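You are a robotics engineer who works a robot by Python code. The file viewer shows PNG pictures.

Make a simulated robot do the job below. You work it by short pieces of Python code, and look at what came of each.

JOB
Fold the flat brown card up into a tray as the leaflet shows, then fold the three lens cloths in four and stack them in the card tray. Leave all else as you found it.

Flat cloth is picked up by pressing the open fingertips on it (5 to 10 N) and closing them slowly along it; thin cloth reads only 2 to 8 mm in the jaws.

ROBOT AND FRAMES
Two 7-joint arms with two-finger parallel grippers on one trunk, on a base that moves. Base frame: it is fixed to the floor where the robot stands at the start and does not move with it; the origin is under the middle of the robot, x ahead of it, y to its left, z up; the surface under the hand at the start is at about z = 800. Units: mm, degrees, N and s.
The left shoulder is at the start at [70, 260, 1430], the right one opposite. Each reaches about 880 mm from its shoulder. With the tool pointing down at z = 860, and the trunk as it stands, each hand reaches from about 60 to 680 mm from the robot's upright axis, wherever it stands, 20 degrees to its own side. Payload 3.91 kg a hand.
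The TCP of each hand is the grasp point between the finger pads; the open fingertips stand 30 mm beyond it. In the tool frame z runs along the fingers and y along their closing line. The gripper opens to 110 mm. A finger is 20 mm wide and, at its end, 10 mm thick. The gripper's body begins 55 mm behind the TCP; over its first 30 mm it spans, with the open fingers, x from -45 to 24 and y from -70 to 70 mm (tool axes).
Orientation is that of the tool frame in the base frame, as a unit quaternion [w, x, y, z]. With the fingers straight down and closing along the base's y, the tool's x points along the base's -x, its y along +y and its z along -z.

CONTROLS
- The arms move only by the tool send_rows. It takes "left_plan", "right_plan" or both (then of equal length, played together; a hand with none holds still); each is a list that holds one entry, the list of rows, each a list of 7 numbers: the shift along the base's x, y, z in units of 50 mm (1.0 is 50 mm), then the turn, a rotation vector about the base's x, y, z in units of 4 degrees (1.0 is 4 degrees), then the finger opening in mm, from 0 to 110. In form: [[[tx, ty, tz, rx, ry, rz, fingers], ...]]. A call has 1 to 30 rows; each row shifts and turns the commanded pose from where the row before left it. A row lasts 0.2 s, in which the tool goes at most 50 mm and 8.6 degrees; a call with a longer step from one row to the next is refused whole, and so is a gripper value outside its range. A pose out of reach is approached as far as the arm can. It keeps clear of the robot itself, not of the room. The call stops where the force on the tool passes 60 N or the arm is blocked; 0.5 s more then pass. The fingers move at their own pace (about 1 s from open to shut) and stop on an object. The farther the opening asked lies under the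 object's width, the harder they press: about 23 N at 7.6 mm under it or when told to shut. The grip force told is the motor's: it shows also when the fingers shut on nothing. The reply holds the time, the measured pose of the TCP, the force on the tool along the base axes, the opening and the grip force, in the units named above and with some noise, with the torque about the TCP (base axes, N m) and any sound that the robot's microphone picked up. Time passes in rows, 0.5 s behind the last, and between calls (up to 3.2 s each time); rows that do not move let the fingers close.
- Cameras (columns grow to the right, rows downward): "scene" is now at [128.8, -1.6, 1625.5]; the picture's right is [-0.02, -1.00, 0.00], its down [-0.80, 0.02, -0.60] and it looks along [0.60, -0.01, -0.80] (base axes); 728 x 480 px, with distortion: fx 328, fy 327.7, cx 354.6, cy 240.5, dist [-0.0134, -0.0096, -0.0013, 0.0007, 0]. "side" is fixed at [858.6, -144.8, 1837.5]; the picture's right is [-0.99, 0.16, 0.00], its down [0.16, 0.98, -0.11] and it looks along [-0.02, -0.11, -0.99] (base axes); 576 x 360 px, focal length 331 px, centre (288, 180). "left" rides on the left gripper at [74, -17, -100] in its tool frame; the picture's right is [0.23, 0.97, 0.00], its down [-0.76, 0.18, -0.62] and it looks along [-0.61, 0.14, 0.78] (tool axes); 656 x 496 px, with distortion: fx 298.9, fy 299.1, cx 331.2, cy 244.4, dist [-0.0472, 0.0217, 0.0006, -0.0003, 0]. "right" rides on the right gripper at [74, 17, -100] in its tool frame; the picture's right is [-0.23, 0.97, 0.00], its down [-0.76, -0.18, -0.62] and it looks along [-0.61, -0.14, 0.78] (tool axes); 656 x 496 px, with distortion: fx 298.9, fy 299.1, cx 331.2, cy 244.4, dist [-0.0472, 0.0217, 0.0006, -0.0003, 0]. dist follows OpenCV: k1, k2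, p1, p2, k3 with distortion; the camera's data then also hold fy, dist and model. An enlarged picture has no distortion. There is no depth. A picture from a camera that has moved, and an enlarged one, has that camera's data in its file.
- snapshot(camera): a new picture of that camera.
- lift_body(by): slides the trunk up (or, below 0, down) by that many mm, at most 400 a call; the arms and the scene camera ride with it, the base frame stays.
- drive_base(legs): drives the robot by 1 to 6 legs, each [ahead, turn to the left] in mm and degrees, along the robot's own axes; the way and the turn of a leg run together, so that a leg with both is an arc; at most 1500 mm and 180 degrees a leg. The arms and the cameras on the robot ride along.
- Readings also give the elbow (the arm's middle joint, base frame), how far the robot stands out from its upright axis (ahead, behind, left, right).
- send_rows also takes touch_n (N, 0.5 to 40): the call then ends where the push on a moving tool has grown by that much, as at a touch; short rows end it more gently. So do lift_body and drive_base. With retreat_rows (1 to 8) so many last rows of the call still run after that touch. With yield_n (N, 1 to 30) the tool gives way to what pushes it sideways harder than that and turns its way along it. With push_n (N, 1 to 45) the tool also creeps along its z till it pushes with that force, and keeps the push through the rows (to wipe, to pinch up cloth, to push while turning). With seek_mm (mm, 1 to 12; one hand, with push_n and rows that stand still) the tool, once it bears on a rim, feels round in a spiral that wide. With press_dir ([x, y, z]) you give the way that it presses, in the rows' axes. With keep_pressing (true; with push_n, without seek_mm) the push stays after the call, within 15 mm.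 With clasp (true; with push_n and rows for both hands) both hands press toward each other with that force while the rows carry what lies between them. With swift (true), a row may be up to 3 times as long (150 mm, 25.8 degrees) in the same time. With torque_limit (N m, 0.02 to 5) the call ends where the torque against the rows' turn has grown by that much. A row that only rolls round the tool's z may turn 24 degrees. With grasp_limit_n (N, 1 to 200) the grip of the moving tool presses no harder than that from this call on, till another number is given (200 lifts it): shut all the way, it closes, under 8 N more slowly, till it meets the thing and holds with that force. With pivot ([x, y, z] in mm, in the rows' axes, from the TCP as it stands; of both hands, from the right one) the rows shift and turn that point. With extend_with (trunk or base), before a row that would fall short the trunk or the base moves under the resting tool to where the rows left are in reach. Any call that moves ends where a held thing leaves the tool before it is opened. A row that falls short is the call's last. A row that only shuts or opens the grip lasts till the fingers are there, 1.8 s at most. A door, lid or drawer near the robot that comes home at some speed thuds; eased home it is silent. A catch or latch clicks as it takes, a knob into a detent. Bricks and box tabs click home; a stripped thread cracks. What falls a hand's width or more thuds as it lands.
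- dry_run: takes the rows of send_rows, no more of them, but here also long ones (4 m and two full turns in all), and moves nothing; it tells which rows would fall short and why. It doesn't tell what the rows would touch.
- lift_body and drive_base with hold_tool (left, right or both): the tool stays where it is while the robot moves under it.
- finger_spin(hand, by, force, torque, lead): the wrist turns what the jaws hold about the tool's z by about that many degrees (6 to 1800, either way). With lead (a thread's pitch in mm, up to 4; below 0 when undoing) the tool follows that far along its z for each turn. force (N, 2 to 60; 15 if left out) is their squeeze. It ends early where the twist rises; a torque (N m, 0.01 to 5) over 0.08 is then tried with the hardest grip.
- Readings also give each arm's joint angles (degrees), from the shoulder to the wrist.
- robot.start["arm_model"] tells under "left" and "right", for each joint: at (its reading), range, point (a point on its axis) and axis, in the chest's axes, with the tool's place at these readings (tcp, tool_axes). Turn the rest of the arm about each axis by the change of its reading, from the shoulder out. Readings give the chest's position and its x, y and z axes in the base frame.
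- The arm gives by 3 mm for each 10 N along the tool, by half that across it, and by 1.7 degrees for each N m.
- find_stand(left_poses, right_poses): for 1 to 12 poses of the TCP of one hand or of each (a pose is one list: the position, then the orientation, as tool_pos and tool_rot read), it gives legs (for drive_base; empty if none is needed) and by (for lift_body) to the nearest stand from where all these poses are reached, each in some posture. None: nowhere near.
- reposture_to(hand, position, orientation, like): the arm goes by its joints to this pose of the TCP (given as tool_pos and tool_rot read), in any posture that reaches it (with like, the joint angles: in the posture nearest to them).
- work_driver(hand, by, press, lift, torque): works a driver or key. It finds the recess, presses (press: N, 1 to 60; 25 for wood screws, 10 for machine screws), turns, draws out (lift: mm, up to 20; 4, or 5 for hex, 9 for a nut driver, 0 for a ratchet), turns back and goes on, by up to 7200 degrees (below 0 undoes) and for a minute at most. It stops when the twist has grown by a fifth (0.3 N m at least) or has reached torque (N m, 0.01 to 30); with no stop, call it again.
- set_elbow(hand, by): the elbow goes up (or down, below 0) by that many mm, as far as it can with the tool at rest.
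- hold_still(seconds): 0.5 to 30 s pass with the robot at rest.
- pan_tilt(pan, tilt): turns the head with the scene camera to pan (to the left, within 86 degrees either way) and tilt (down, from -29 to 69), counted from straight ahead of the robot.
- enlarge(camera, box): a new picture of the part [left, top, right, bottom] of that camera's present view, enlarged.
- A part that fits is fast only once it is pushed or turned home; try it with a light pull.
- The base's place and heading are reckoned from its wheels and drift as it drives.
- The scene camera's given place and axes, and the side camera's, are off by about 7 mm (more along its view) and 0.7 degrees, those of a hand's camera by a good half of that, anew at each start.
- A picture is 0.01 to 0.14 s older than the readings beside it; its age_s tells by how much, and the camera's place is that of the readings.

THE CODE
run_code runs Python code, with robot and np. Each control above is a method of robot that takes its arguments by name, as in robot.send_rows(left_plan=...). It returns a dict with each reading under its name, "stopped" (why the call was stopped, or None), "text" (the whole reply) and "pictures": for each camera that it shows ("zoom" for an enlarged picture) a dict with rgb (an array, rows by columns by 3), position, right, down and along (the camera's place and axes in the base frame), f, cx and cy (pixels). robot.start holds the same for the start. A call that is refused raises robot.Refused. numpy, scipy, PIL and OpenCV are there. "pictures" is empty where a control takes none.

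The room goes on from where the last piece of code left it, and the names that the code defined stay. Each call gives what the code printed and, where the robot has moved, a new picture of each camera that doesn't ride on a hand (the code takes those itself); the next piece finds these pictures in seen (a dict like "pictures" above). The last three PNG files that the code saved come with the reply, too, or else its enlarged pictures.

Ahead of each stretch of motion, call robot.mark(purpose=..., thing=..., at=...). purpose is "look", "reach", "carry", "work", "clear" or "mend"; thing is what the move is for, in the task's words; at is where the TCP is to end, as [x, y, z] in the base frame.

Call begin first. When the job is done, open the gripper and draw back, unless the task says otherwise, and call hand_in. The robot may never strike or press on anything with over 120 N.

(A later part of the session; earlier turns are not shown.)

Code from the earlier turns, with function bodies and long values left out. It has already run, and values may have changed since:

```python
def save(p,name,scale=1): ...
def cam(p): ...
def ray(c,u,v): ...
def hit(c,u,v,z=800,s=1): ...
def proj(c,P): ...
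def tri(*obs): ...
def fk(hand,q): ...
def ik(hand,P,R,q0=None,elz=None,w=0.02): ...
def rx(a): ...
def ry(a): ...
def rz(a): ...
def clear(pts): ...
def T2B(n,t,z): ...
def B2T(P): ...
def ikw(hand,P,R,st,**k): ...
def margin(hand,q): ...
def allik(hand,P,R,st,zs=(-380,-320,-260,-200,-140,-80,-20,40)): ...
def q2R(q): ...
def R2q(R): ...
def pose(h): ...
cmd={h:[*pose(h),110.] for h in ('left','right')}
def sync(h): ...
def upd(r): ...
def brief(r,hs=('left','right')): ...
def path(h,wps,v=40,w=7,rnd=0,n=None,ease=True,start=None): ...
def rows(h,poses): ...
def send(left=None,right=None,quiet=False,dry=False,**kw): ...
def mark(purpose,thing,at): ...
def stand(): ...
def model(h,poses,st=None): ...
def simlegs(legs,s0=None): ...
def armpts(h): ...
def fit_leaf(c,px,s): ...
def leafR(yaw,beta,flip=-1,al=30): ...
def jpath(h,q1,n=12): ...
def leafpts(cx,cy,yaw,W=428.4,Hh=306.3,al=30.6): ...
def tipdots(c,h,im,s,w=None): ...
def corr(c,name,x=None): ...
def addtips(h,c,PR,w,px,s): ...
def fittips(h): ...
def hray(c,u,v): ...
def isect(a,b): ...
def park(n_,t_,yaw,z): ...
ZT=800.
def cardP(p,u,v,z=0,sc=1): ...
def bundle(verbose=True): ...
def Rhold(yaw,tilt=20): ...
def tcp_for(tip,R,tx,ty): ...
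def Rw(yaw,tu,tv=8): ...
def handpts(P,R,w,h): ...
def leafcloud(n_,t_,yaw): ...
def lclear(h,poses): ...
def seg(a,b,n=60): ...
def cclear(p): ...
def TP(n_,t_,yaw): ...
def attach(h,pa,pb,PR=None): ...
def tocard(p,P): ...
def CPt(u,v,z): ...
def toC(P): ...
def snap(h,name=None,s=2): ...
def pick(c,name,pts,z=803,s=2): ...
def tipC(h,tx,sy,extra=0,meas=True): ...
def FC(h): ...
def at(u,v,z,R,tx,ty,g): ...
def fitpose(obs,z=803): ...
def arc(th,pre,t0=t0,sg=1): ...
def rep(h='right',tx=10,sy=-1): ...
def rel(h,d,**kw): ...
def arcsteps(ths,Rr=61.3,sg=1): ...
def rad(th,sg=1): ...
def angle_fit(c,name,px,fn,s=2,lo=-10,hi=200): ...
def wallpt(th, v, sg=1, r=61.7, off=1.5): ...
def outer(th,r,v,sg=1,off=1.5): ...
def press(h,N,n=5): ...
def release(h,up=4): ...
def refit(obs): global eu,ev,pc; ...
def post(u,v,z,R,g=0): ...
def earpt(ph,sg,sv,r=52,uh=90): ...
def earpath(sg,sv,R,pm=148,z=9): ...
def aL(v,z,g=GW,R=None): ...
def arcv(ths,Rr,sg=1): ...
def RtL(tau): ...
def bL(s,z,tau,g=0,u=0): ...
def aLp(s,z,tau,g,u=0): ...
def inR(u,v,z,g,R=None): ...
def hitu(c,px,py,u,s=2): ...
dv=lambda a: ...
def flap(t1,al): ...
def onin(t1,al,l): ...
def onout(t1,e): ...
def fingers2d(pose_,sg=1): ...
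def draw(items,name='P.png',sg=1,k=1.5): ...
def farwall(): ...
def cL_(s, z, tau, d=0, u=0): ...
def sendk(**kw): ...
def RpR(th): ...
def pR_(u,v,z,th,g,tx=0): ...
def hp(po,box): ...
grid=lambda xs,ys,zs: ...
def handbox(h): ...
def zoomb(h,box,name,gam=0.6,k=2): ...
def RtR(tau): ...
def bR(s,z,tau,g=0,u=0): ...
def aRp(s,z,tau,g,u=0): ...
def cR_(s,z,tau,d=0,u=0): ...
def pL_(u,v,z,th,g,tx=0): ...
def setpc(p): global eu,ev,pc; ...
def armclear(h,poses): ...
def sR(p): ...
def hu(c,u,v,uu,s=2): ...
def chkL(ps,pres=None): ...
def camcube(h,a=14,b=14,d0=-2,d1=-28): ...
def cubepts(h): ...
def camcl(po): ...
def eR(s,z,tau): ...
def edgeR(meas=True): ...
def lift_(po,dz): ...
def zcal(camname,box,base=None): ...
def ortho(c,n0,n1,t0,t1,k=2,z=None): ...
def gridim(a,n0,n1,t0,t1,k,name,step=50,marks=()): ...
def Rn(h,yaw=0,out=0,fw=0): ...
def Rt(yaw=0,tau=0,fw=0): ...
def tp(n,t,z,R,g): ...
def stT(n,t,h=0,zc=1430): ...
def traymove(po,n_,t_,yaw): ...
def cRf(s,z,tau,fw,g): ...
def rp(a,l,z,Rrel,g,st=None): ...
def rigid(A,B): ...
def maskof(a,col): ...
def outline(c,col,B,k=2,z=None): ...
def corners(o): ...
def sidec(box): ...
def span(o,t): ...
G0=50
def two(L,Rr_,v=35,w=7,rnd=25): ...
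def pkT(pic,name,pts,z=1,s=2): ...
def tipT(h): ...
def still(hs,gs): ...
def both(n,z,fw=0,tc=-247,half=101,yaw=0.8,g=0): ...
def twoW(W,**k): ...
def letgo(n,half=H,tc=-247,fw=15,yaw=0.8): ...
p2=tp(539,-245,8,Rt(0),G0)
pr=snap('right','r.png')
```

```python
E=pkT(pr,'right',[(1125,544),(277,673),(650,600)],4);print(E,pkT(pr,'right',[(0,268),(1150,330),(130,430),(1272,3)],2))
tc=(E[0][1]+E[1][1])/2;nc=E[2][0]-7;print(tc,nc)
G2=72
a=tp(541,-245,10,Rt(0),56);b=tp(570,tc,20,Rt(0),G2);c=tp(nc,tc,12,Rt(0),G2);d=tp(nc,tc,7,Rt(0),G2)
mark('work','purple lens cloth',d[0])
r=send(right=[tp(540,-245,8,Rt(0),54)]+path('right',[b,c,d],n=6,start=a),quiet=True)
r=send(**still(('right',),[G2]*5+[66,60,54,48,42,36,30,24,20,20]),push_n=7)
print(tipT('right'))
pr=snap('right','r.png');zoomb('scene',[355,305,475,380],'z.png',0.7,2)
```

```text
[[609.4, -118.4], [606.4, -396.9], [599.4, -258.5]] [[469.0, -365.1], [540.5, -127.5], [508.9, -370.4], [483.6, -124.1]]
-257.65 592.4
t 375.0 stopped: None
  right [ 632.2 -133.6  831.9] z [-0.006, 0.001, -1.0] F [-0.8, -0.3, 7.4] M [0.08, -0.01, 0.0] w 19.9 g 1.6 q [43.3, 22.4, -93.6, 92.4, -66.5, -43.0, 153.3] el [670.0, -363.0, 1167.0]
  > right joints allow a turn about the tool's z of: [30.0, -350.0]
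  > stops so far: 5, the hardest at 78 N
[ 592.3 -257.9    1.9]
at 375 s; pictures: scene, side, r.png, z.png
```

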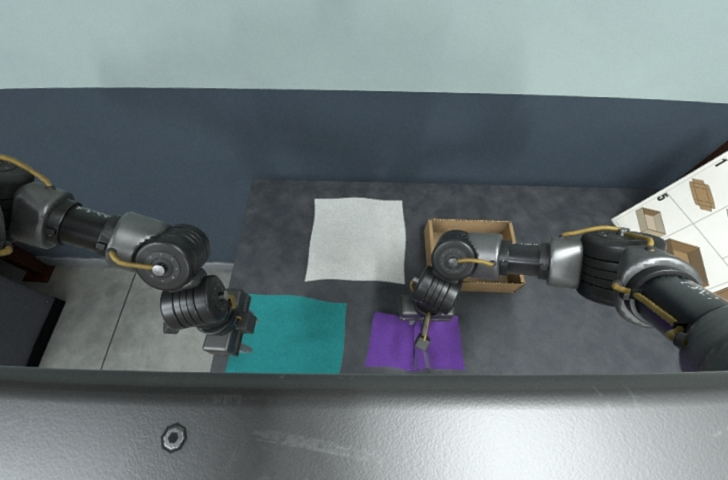

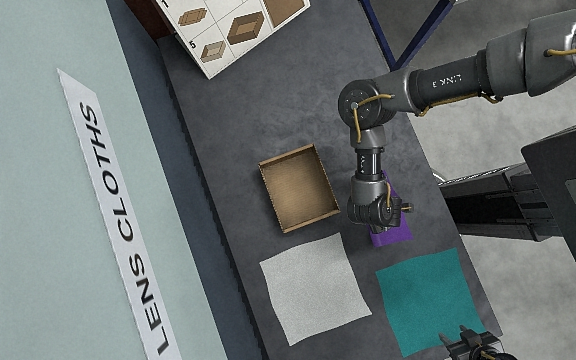

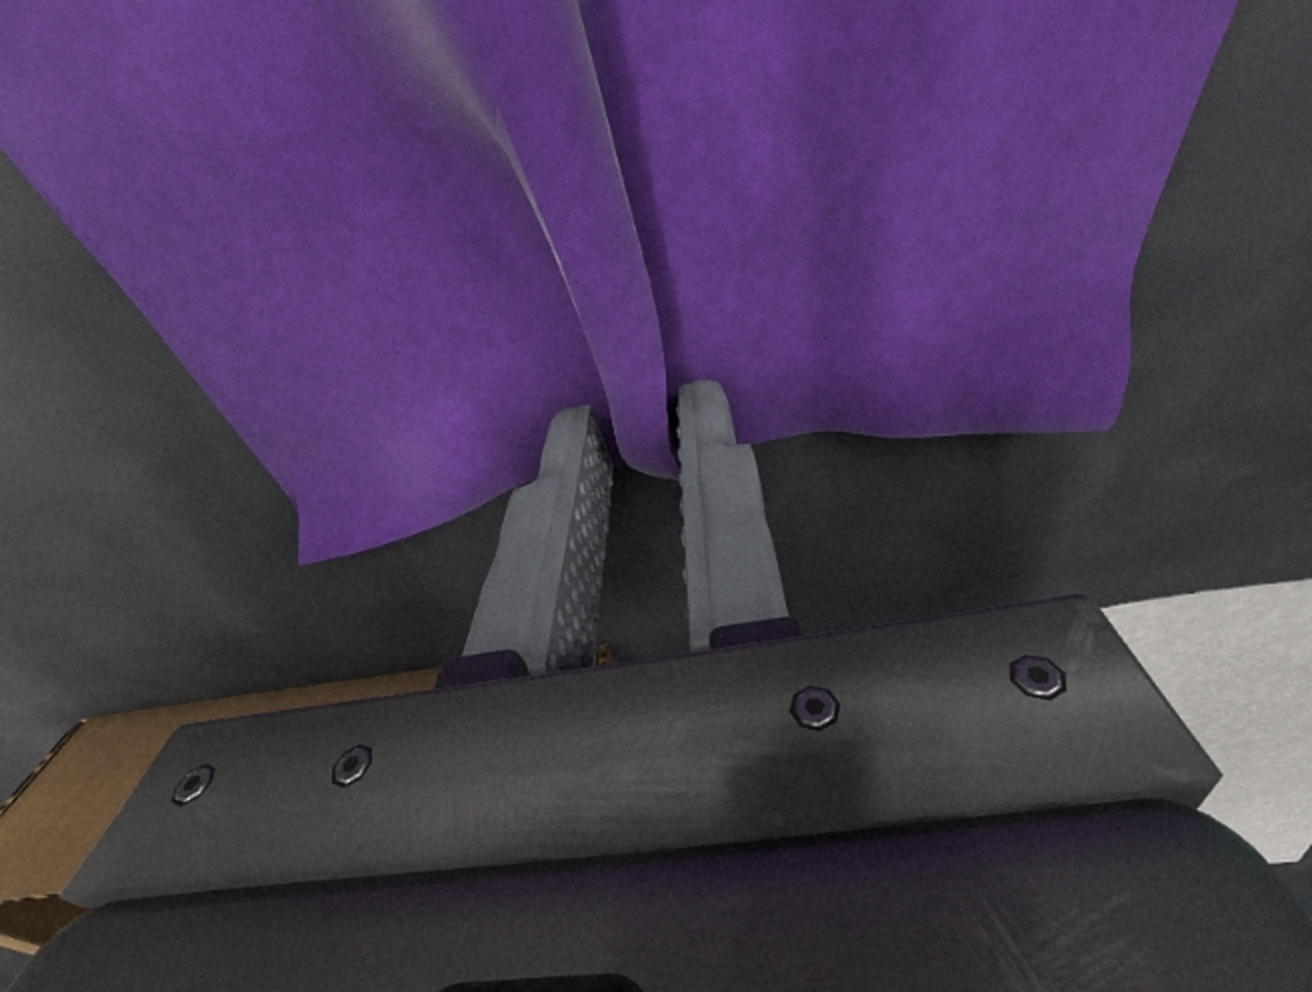

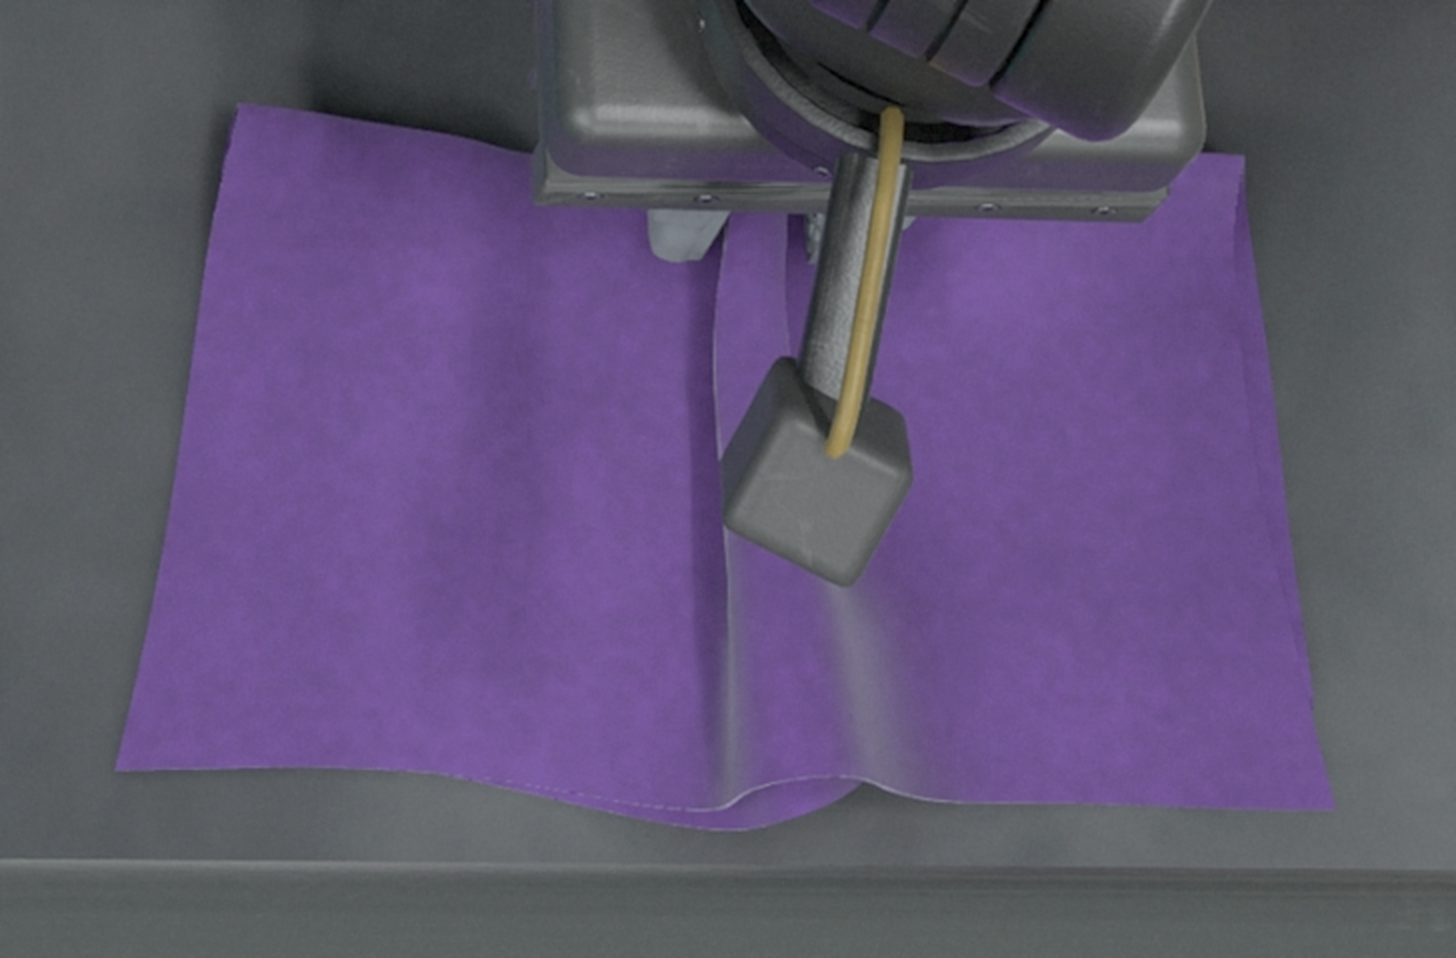

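```python
c=zcal('scene',[355,305,475,380]);B=(450,630,-390,-110);gridim(ortho(c,*B,4,ZT+2),*B,4,'P.png',step=20)
o=outline(c,'purple',B,3,ZT+2)
for n_ in (490,510,530,550,570,590): s=o[np.abs(o[:,0]-n_)<1.5,1];print(n_,s.max().round(1),s.min().round(1),((s.max()+s.min())/2).round(1),(s.max()-s.min()).round(1))
```

```text
490 -132.0 -274.3 -203.2 142.3
510 -136.3 -271.3 -203.8 135.0
530 -140.0 -251.0 -195.5 111.0
550 -143.0 -254.0 -198.5 111.0
570 -145.7 -267.7 -206.7 122.0
590 -148.3 -268.0 -208.2 119.7
at 375 s; pictures: P.png
```

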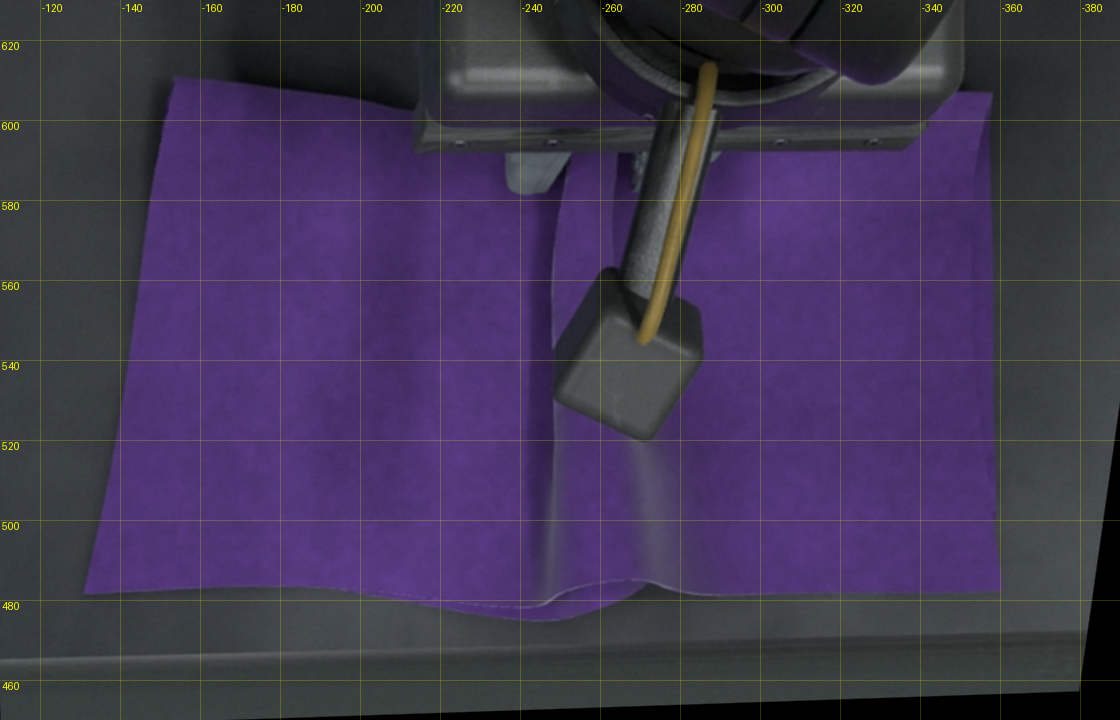

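```python
Ry=Rt(-4)
W=[tp(592,-258,6,Rt(0),20),tp(590,-257,8,Rt(-0.5),36),tp(580,-256,8,Rt(-1),46)]
W+=path('right',[tp(552,-253,7,Ry,48),tp(543,-252,3.5,Ry,48)],n=4,start=W[-1],ease=False)
mark('reach','purple lens cloth',W[-1][0])
r=send(right=W)
print(tipT('right'))
pr=snap('right','r.png');c=zcal('scene',[355,305,475,380]);B=(450,630,-390,-110);gridim(ortho(c,*B,4,ZT+2),*B,4,'P.png',step=20)
```

```text
t 377.0 stopped: None
  right [ 582.1 -137.9  832.1] z [0.002, 0.002, -1.0] F [0.0, -0.6, 2.2] M [0.13, -0.03, 0.01] w 46.4 g 0.0 q [38.9, 22.5, -93.8, 98.6, -69.2, -49.8, 163.3] el [649.0, -369.0, 1149.0]
  > right joints allow a turn about the tool's z of: [10.0, -360.0]
  > stops so far: 5, the hardest at 78 N
[ 542.5 -252.1    2.1]
at 377 s; pictures: scene, side, r.png, P.png
```

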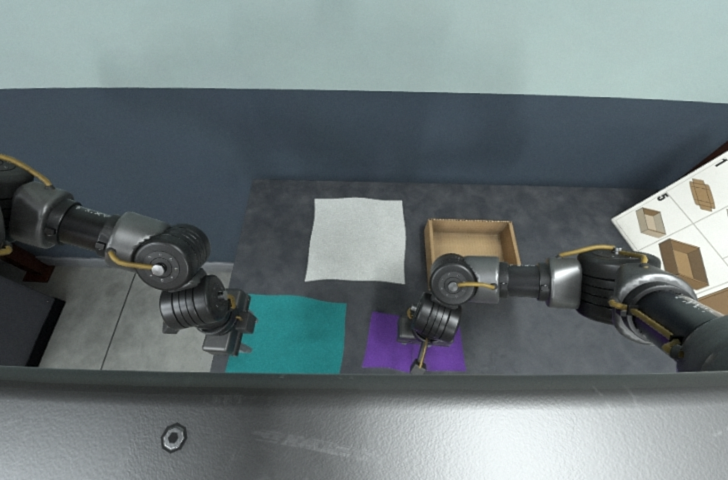

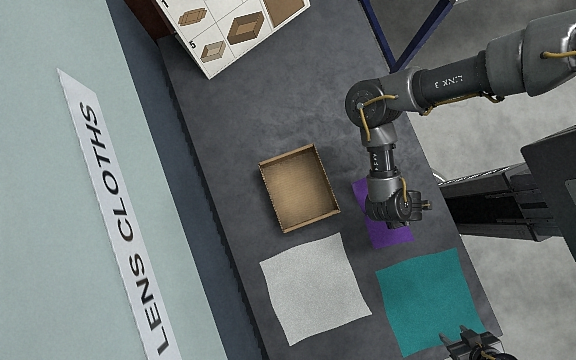

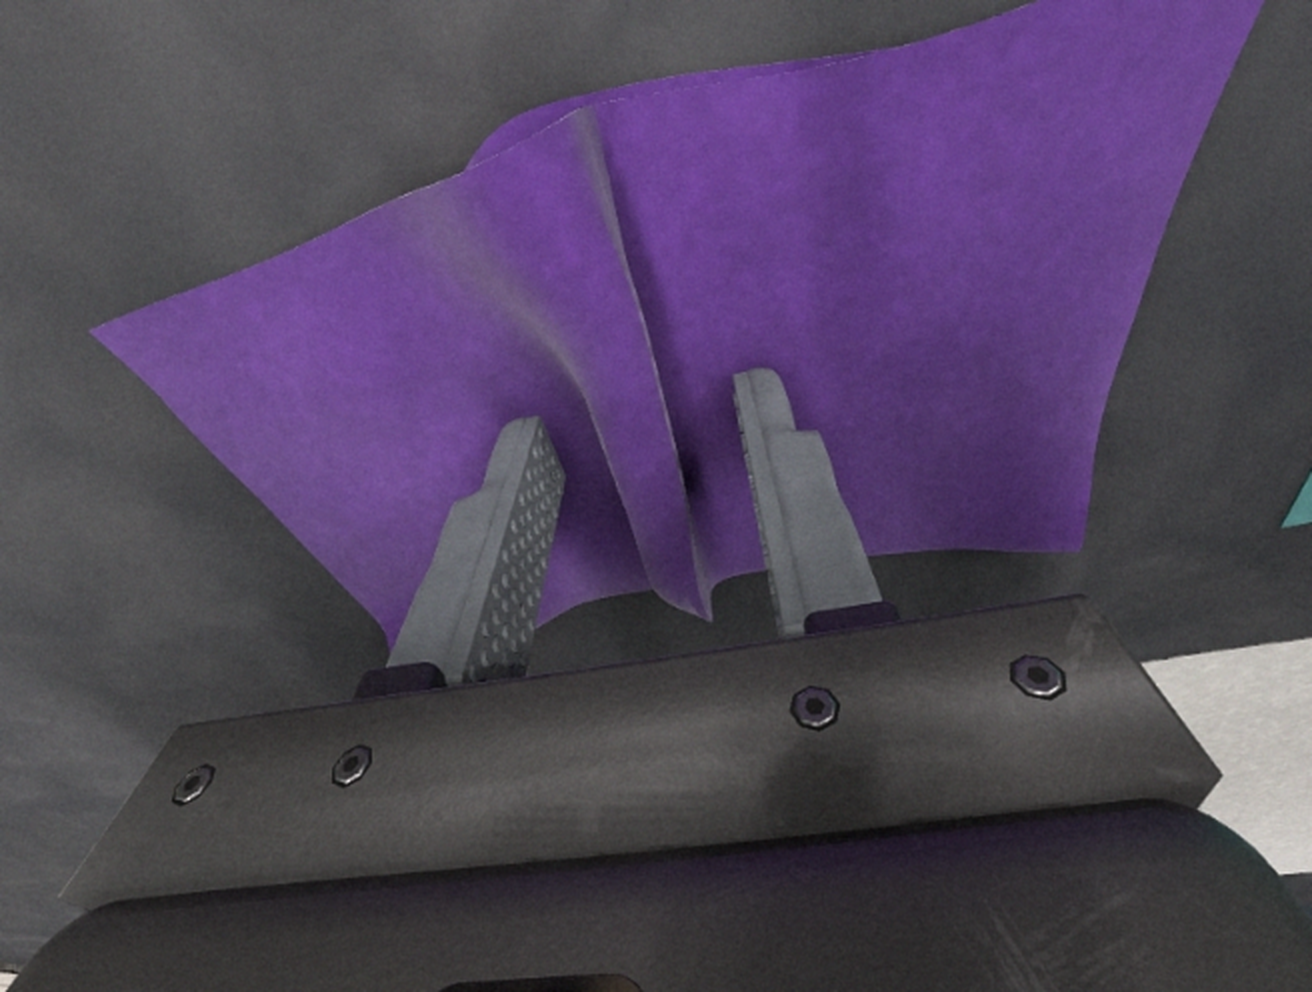

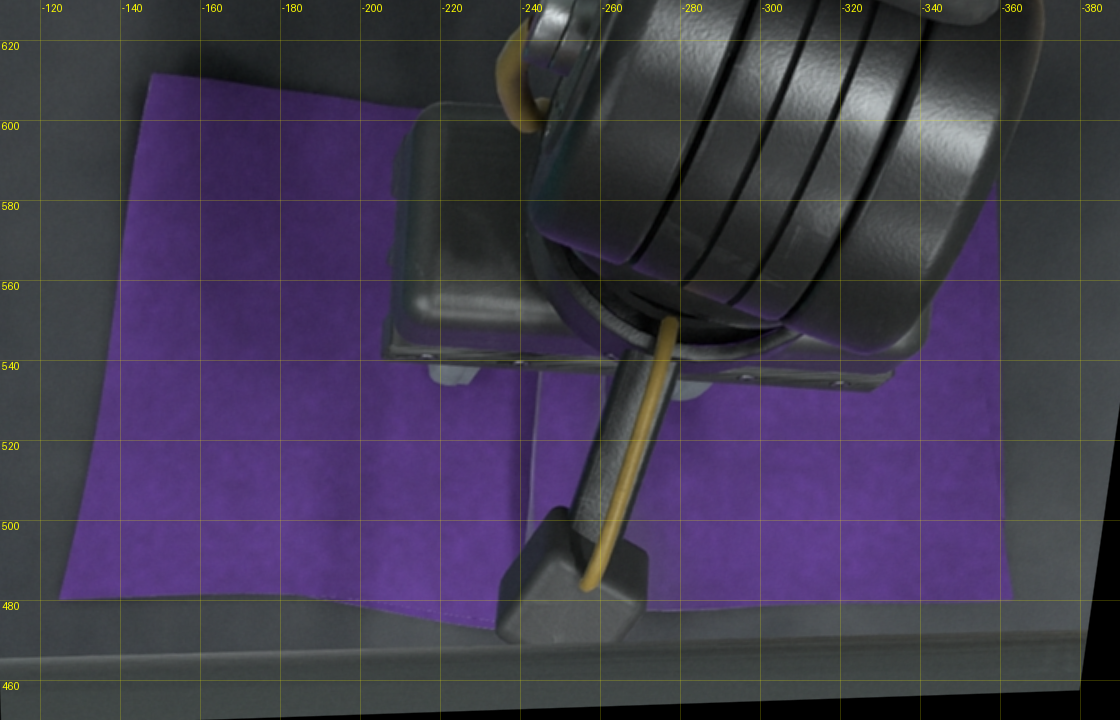

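```python
mark('work','purple lens cloth',tp(543,-248,4,Ry,0)[0])
W=[tp(543,-252,6.5,Ry,46),tp(543,-251,6.5,Ry,40)]
r=send(right=W,quiet=True);print(tipT('right'),r['right_wrist_force'])
z_=6.5+np.clip(3.8-tipT('right')[2],-2,2)
W=[tp(543,t_,z_,Ry,g) for t_,g in [(-250,33),(-249,26),(-248,20),(-248,14),(-248,0),(-248,0)]]
r=send(right=W)
print(tipT('right'))
pr=snap('right','r.png');c=zcal('scene',[355,305,475,380]);gridim(ortho(c,*B,4,ZT+2),*B,4,'P.png',step=20)
```

```text
[ 542.6 -251.3    5. ] [0.0, -0.9, 0.6]
t 379.8 stopped: None
  right [ 581.8 -133.5  834.9] z [0.002, 0.0, -1.0] F [0.2, -0.9, 4.5] M [0.12, -0.01, 0.0] w 9.3 g 19.5 q [39.0, 21.8, -93.4, 98.6, -70.6, -49.7, 165.1] el [649.0, -364.0, 1148.0]
  > right joints allow a turn about the tool's z of: [20.0, -360.0]
  > stops so far: 5, the hardest at 78 N
[ 543.1 -247.8    4.9]
at 380 s; pictures: scene, side, r.png, P.png
```

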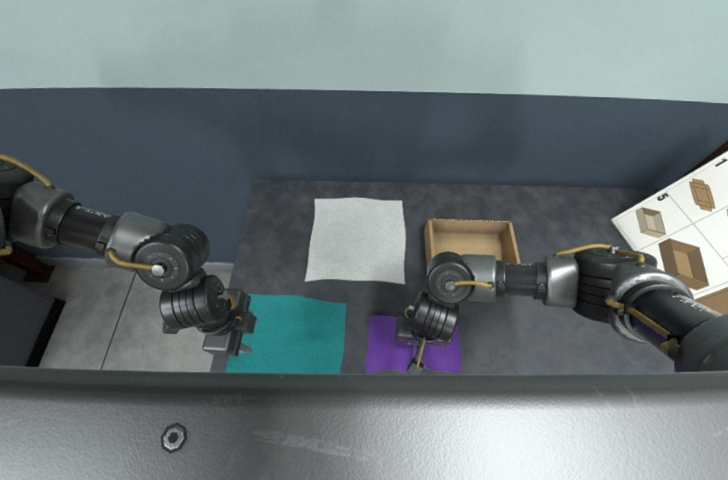

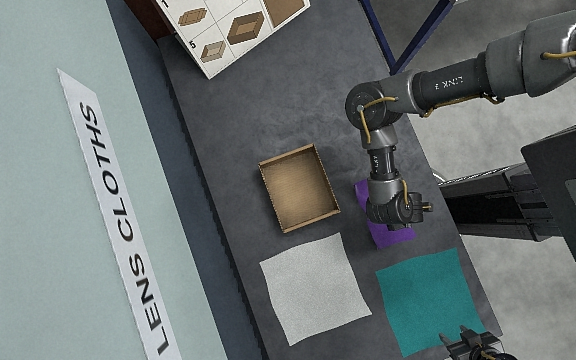

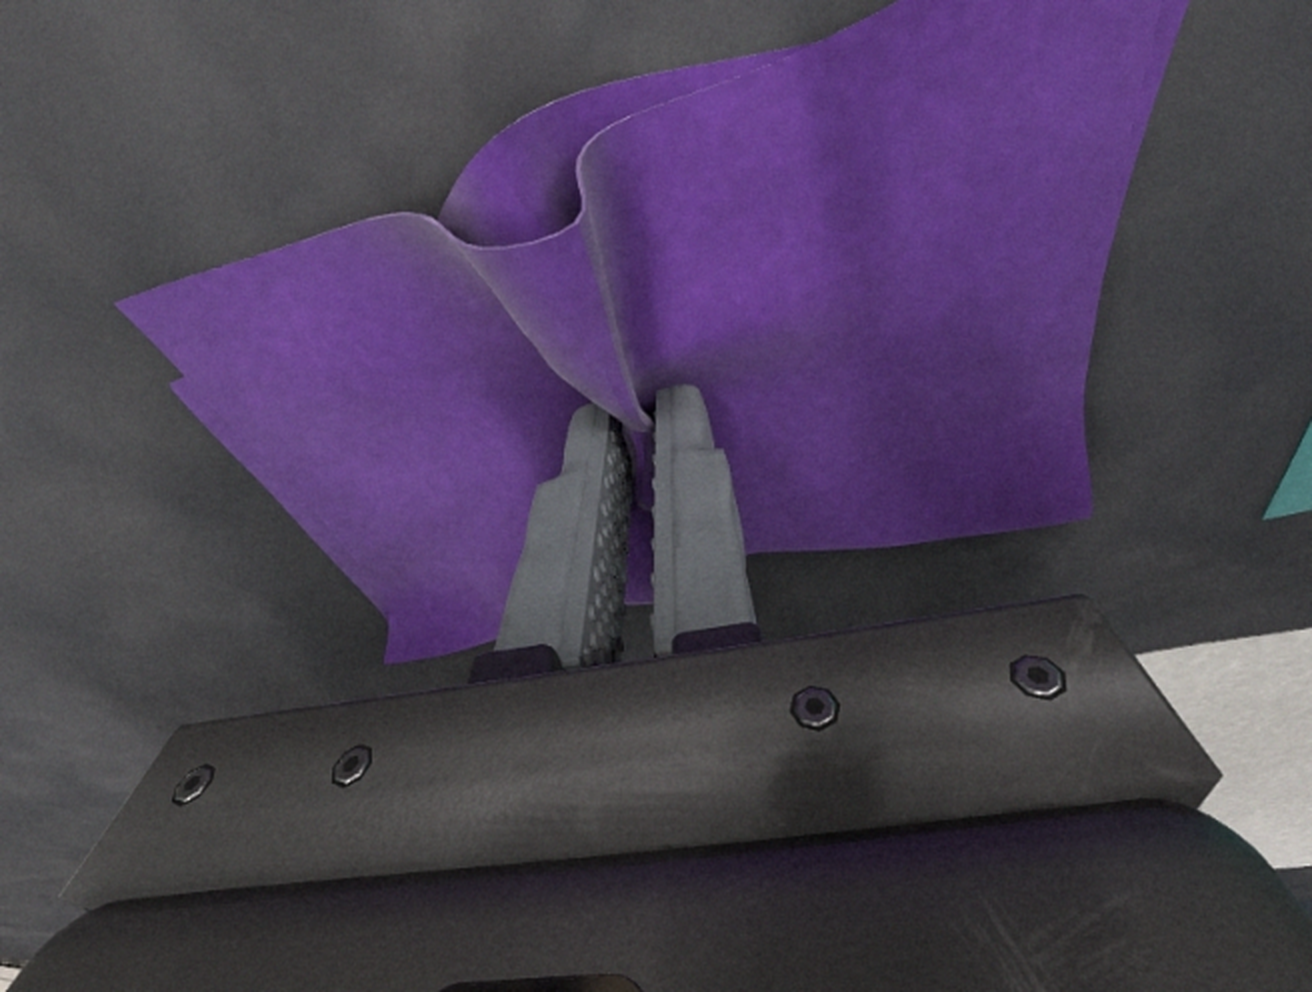

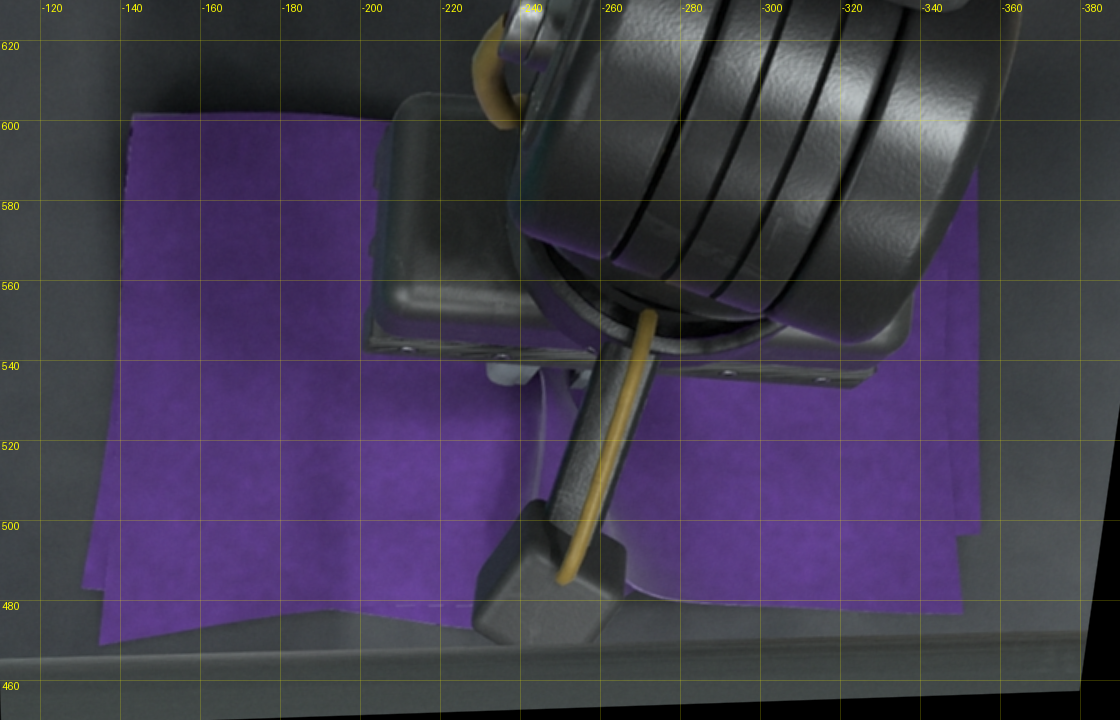

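```python
W=[tp(545,-248,30,Ry,0),tp(560,-252,100,Rt(-2,3),0),tp(590,-256,150,Rt(0,5),0)]
Rp=path('right',W,v=16,rnd=15)
r=send(right=Rp,dry=True);assert 'every row' in r['text']
mark('work','purple lens cloth',Rp[-1][0])
r=send(right=Rp)
print(tipT('right'))
pr=snap('right','r.png');zoomb('scene',[370,280,490,380],'z.png',0.7,2);zoomb('side',[320,150,440,250],'l.png',0.7,2)
```

```text
right hand would fall short: row 4, 5, 6, 7, 9, 11 (row 4: joint 5, 7 at its end (1 is at the shoulder); short by 9.0 mm and 0.0 degrees; the last pose is in reach with the trunk moved by -50.0 mm; with extend_with the robot looks for a place from which the rows are in reach)
Traceback (most recent call last):
  File "code174", line 3, in <module>
    r=send(right=Rp,dry=True);assert 'every row' in r['text']
                                     ^^^^^^^^^^^^^^^^^^^^^^^^
AssertionError
at 380 s; pictures: scene, side
```

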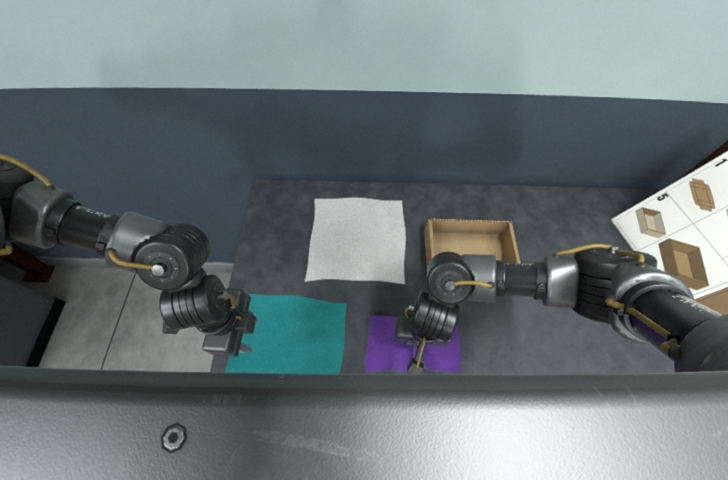

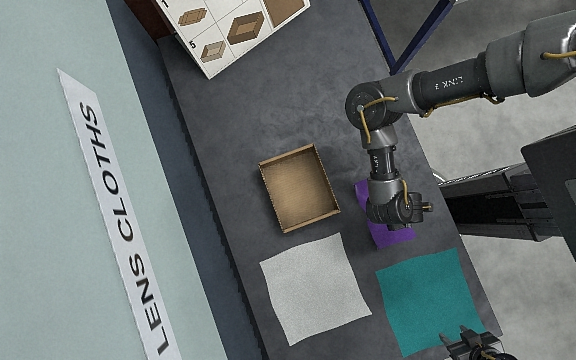

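```python
def qs(h,P): return [np.round(q).astype(int).tolist()[4:]+[round(float(e),1)] for q,e,a,pts,_,_ in model(h,P)]
for tau in (12,18,24):
    W=[tp(545,-248,25,Rt(-3,tau*.2),0),tp(560,-252,90,Rt(-1,tau*.7),0),tp(590,-256,150,Rt(0,tau),0)]
    Rp=path('right',W,v=16,rnd=15)
    W2=[tp(700,-235,165,Rt(0,tau),0),tp(760,-245,160,Rt(0,tau),0),tp(760,-335,125,Rt(0,tau*.8),0),tp(760,-450,8,Rt(0,10),0)]
    Rq=path('right',W2,v=30,rnd=25,start=Rp[-1])
    print(tau,len(Rp),len(Rq),qs('right',(Rp+Rq)[::3]));r=send(right=Rp+Rq,dry=True)
```

```text
12 12 16 [[-71, -49, 165, 0.0], [-74, -47, 168, 0.0], [-76, -43, 171, 0.0], [-83, -38, 171, 0.9], [-83, -34, 171, 0.3], [-82, -26, 161, 0.0], [-78, -21, 145, 0.0], [-72, -20, 134, 0.0], [-62, -15, 118, 0.0], [-55, -9, 107, 0.0]]
every row is in reach
18 12 16 [[-70, -49, 165, 0.0], [-69, -46, 163, 0.0], [-69, -42, 162, 0.0], [-70, -36, 163, 0.0], [-70, -32, 162, 0.0], [-71, -23, 155, 0.0], [-69, -15, 142, 0.0], [-65, -14, 132, 0.0], [-58, -11, 119, 0.0], [-52, -7, 110, 0.0]]
every row is in reach
24 12 16 [[-70, -49, 164, 0.0], [-65, -46, 158, 0.0], [-61, -40, 153, 0.0], [-61, -33, 153, 0.0], [-61, -29, 153, 0.0], [-64, -19, 149, 0.0], [-63, -11, 138, 0.0], [-62, -10, 129, 0.0], [-56, -9, 118, 0.0], [-52, -6, 111, 0.0]]
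every row is in reach
at 380 s; pictures: scene, side
```

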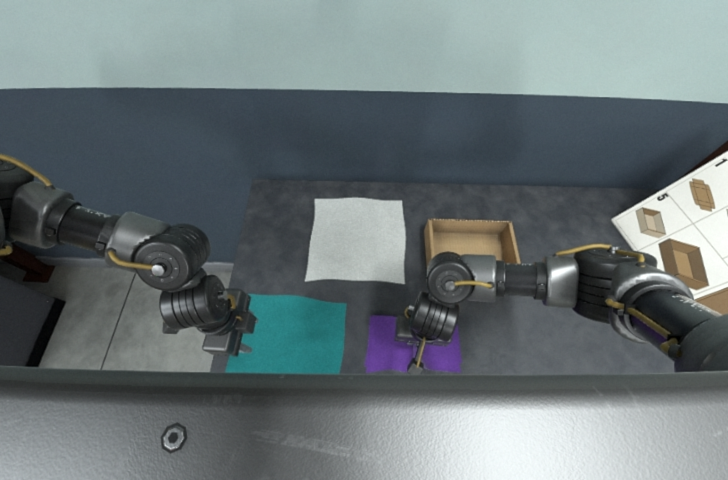

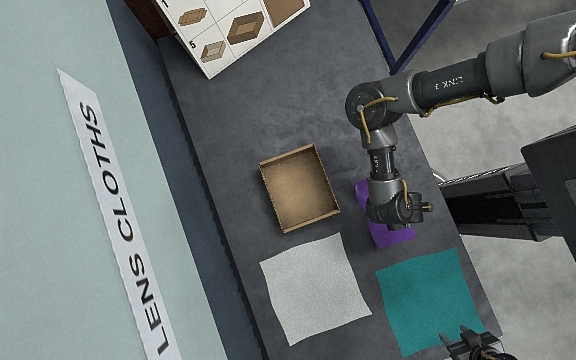

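```python
tau=16
W=[tp(545,-248,25,Rt(-3,tau*.2),0),tp(560,-248,90,Rt(-1,tau*.7),0),tp(590,-246,155,Rt(0,tau),0)]
Rp=path('right',W,v=16,rnd=15)
mark('work','purple lens cloth',Rp[-1][0])
r=send(right=Rp)
print(tipT('right'))
pr=snap('right','r.png');zoomb('scene',[370,280,490,380],'z.png',0.7,2);zoomb('side',[320,150,440,250],'l.png',0.7,2)
```

```text
t 382.6 stopped: None
  right [ 629.4 -130.9  982.7] z [-0.053, 0.271, -0.961] F [-0.2, -1.1, 1.0] M [0.08, -0.04, -0.01] w 2.9 g 3.9 q [54.5, 34.7, -88.5, 123.9, -71.5, -33.4, 170.0] el [707.0, -431.0, 1241.0]
  > right joints allow a turn about the tool's z of: [0.0, -340.0]
  > stops so far: 5, the hardest at 78 N
[ 590.3 -246.5  153.9]
at 384 s; pictures: scene, side, r.png, z.png, l.png
```

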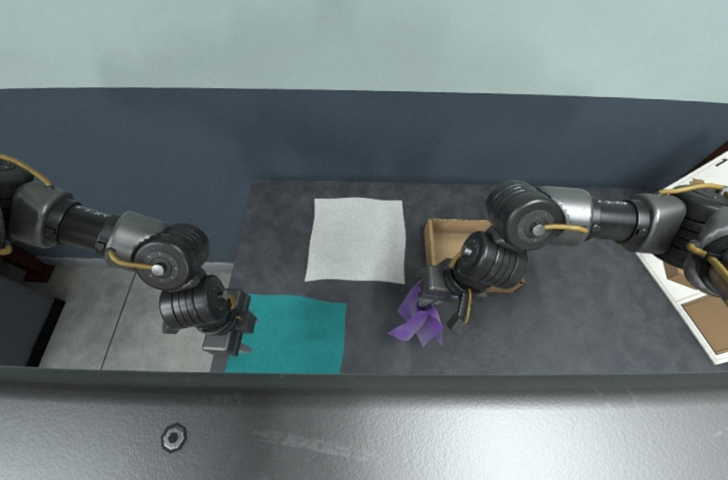

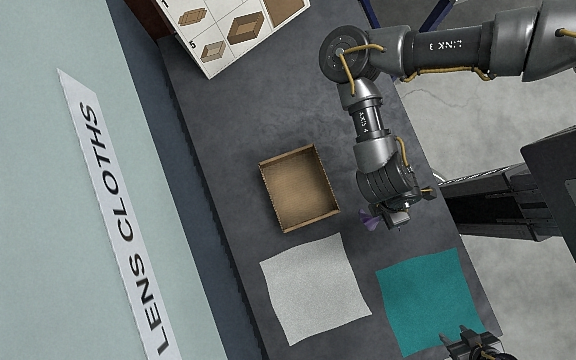

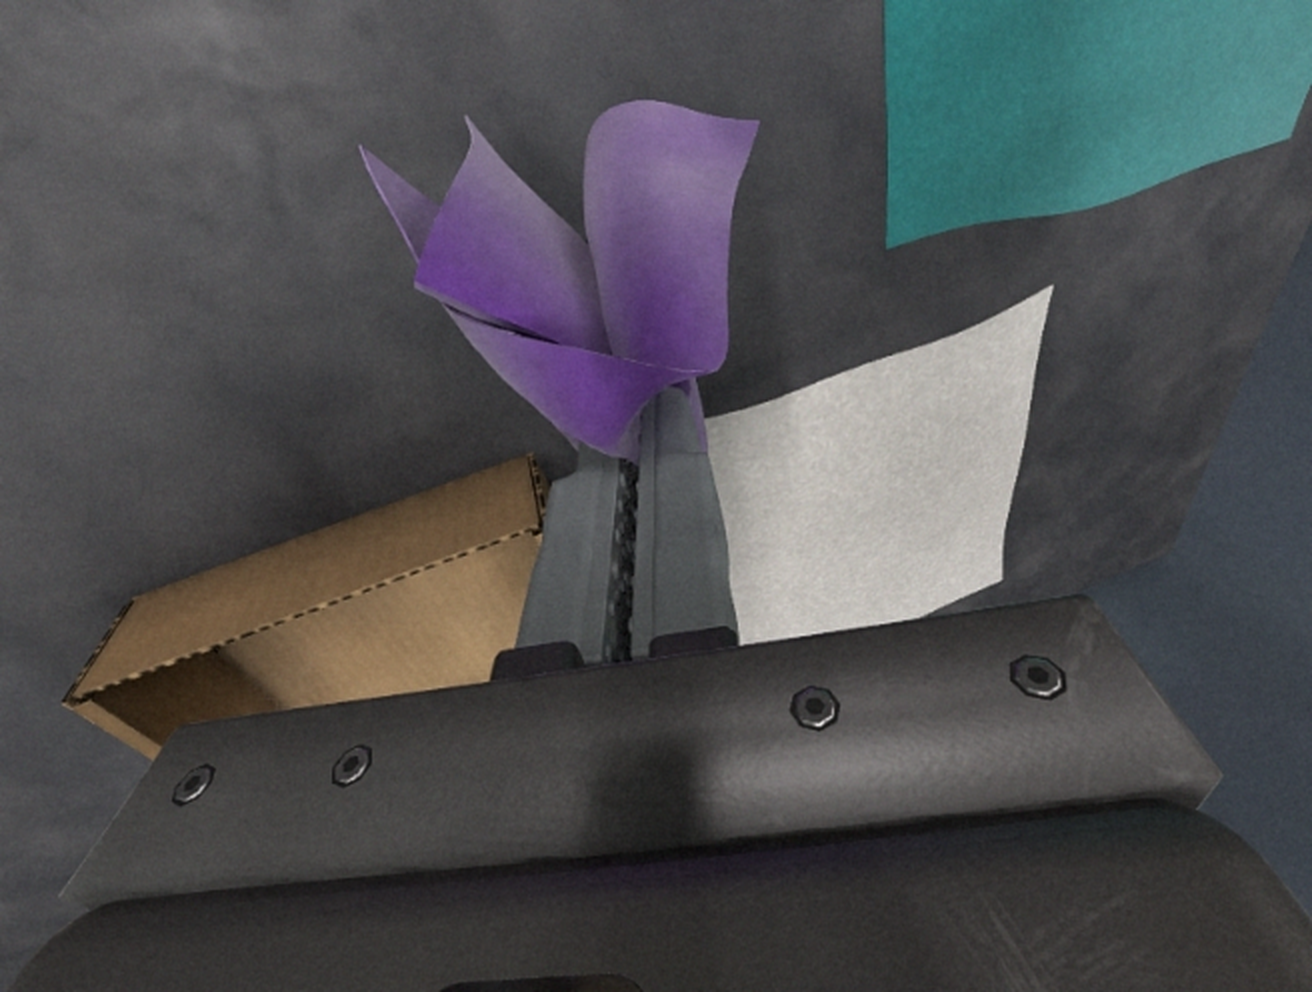

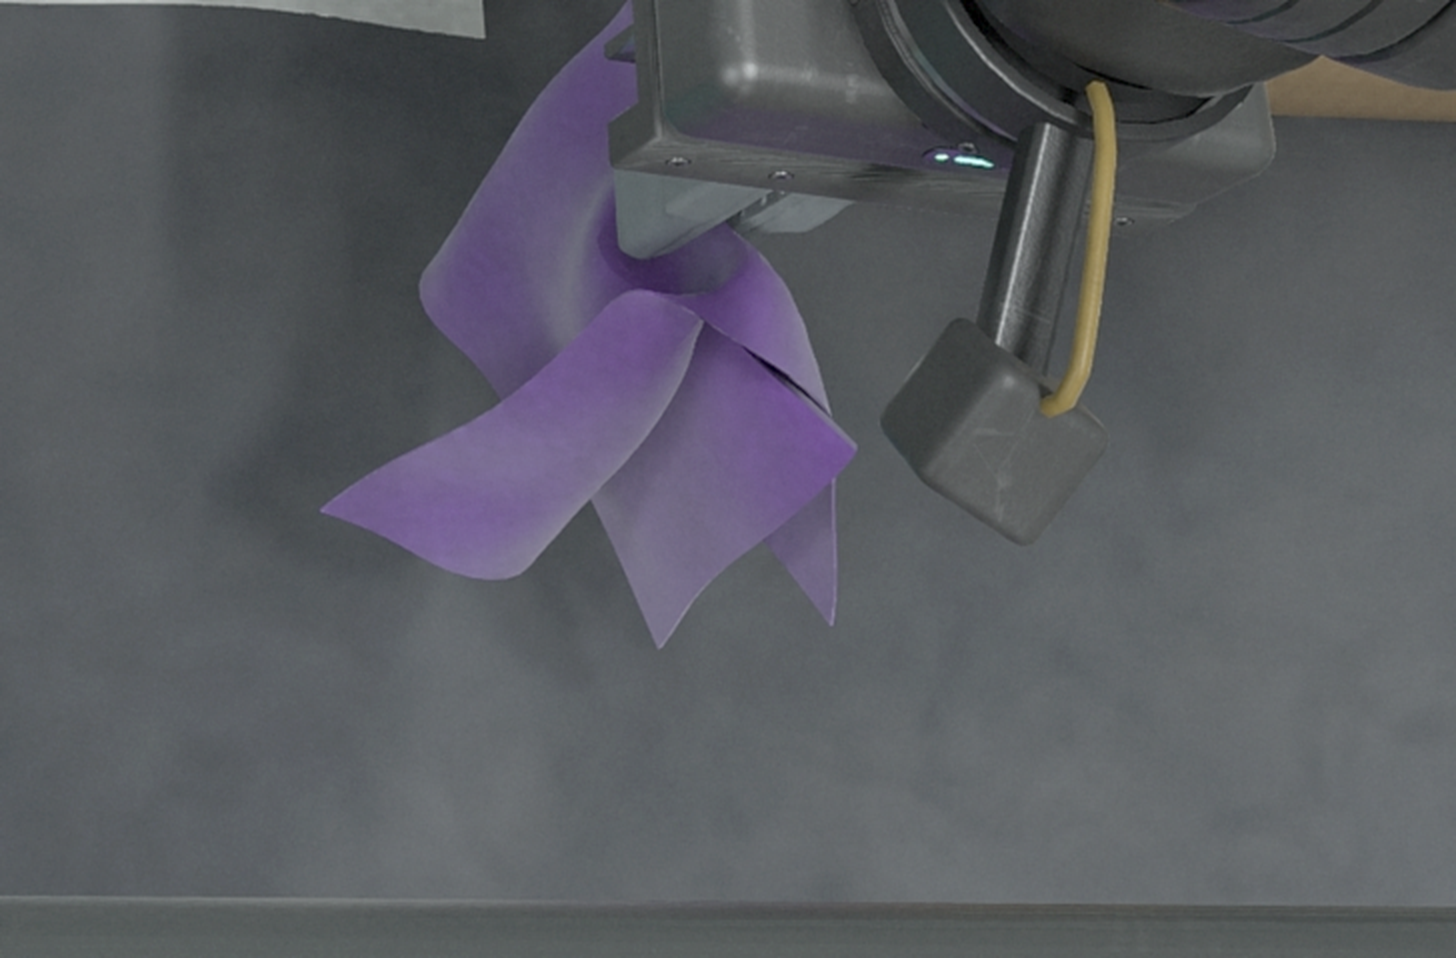

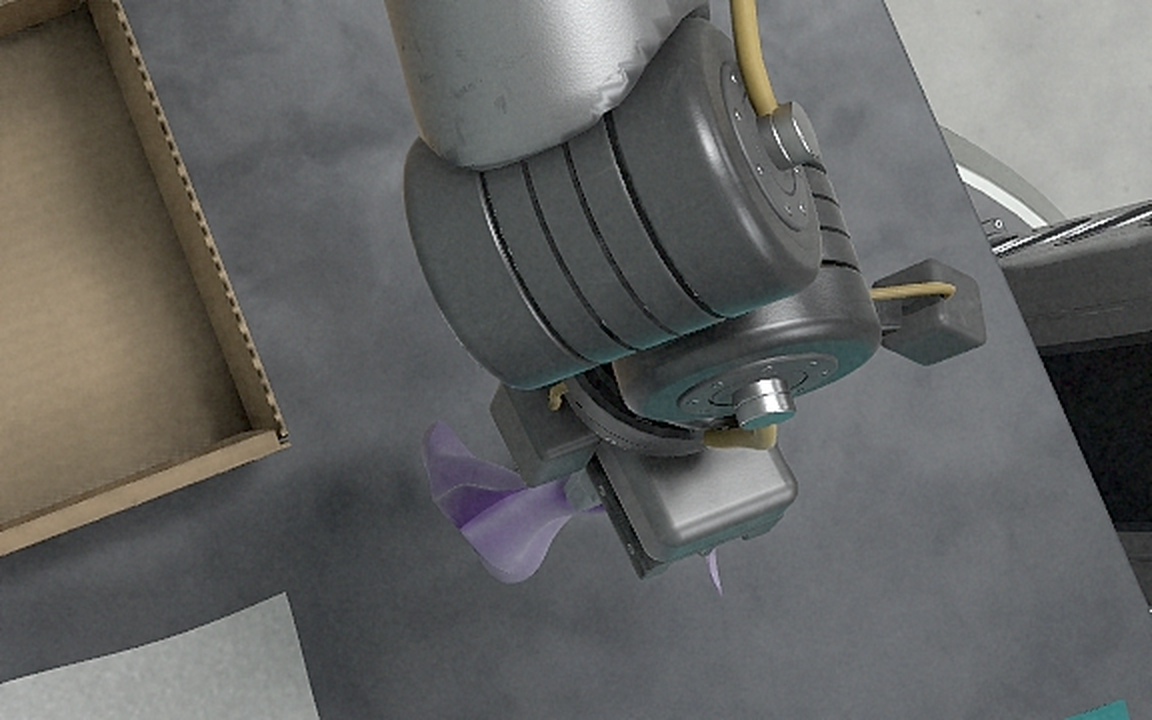

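```python
r=upd(robot.hold_still(seconds=0.5));brief(r,('right',))
pr=snap('right','r.png');crr=corr(pr,'right')
cs=zcal('scene',[375,270,495,360]);save(cs,'z.png',2)
cd=sidec([345,180,425,245]);save(cd,'l.png',2)
```

```text
t 384.2 stopped: None
  right [ 628.9 -130.4  982.6] z [-0.053, 0.269, -0.962] F [-0.6, -0.9, 0.9] M [0.08, -0.08, -0.02] w 2.9 g 4.0 q [54.5, 34.6, -88.5, 123.9, -71.5, -33.5, 170.1] el [708.0, -430.0, 1241.0]
  > stops so far: 5, the hardest at 78 N
at 384 s; pictures: scene, side, r.png, z.png, l.png
```

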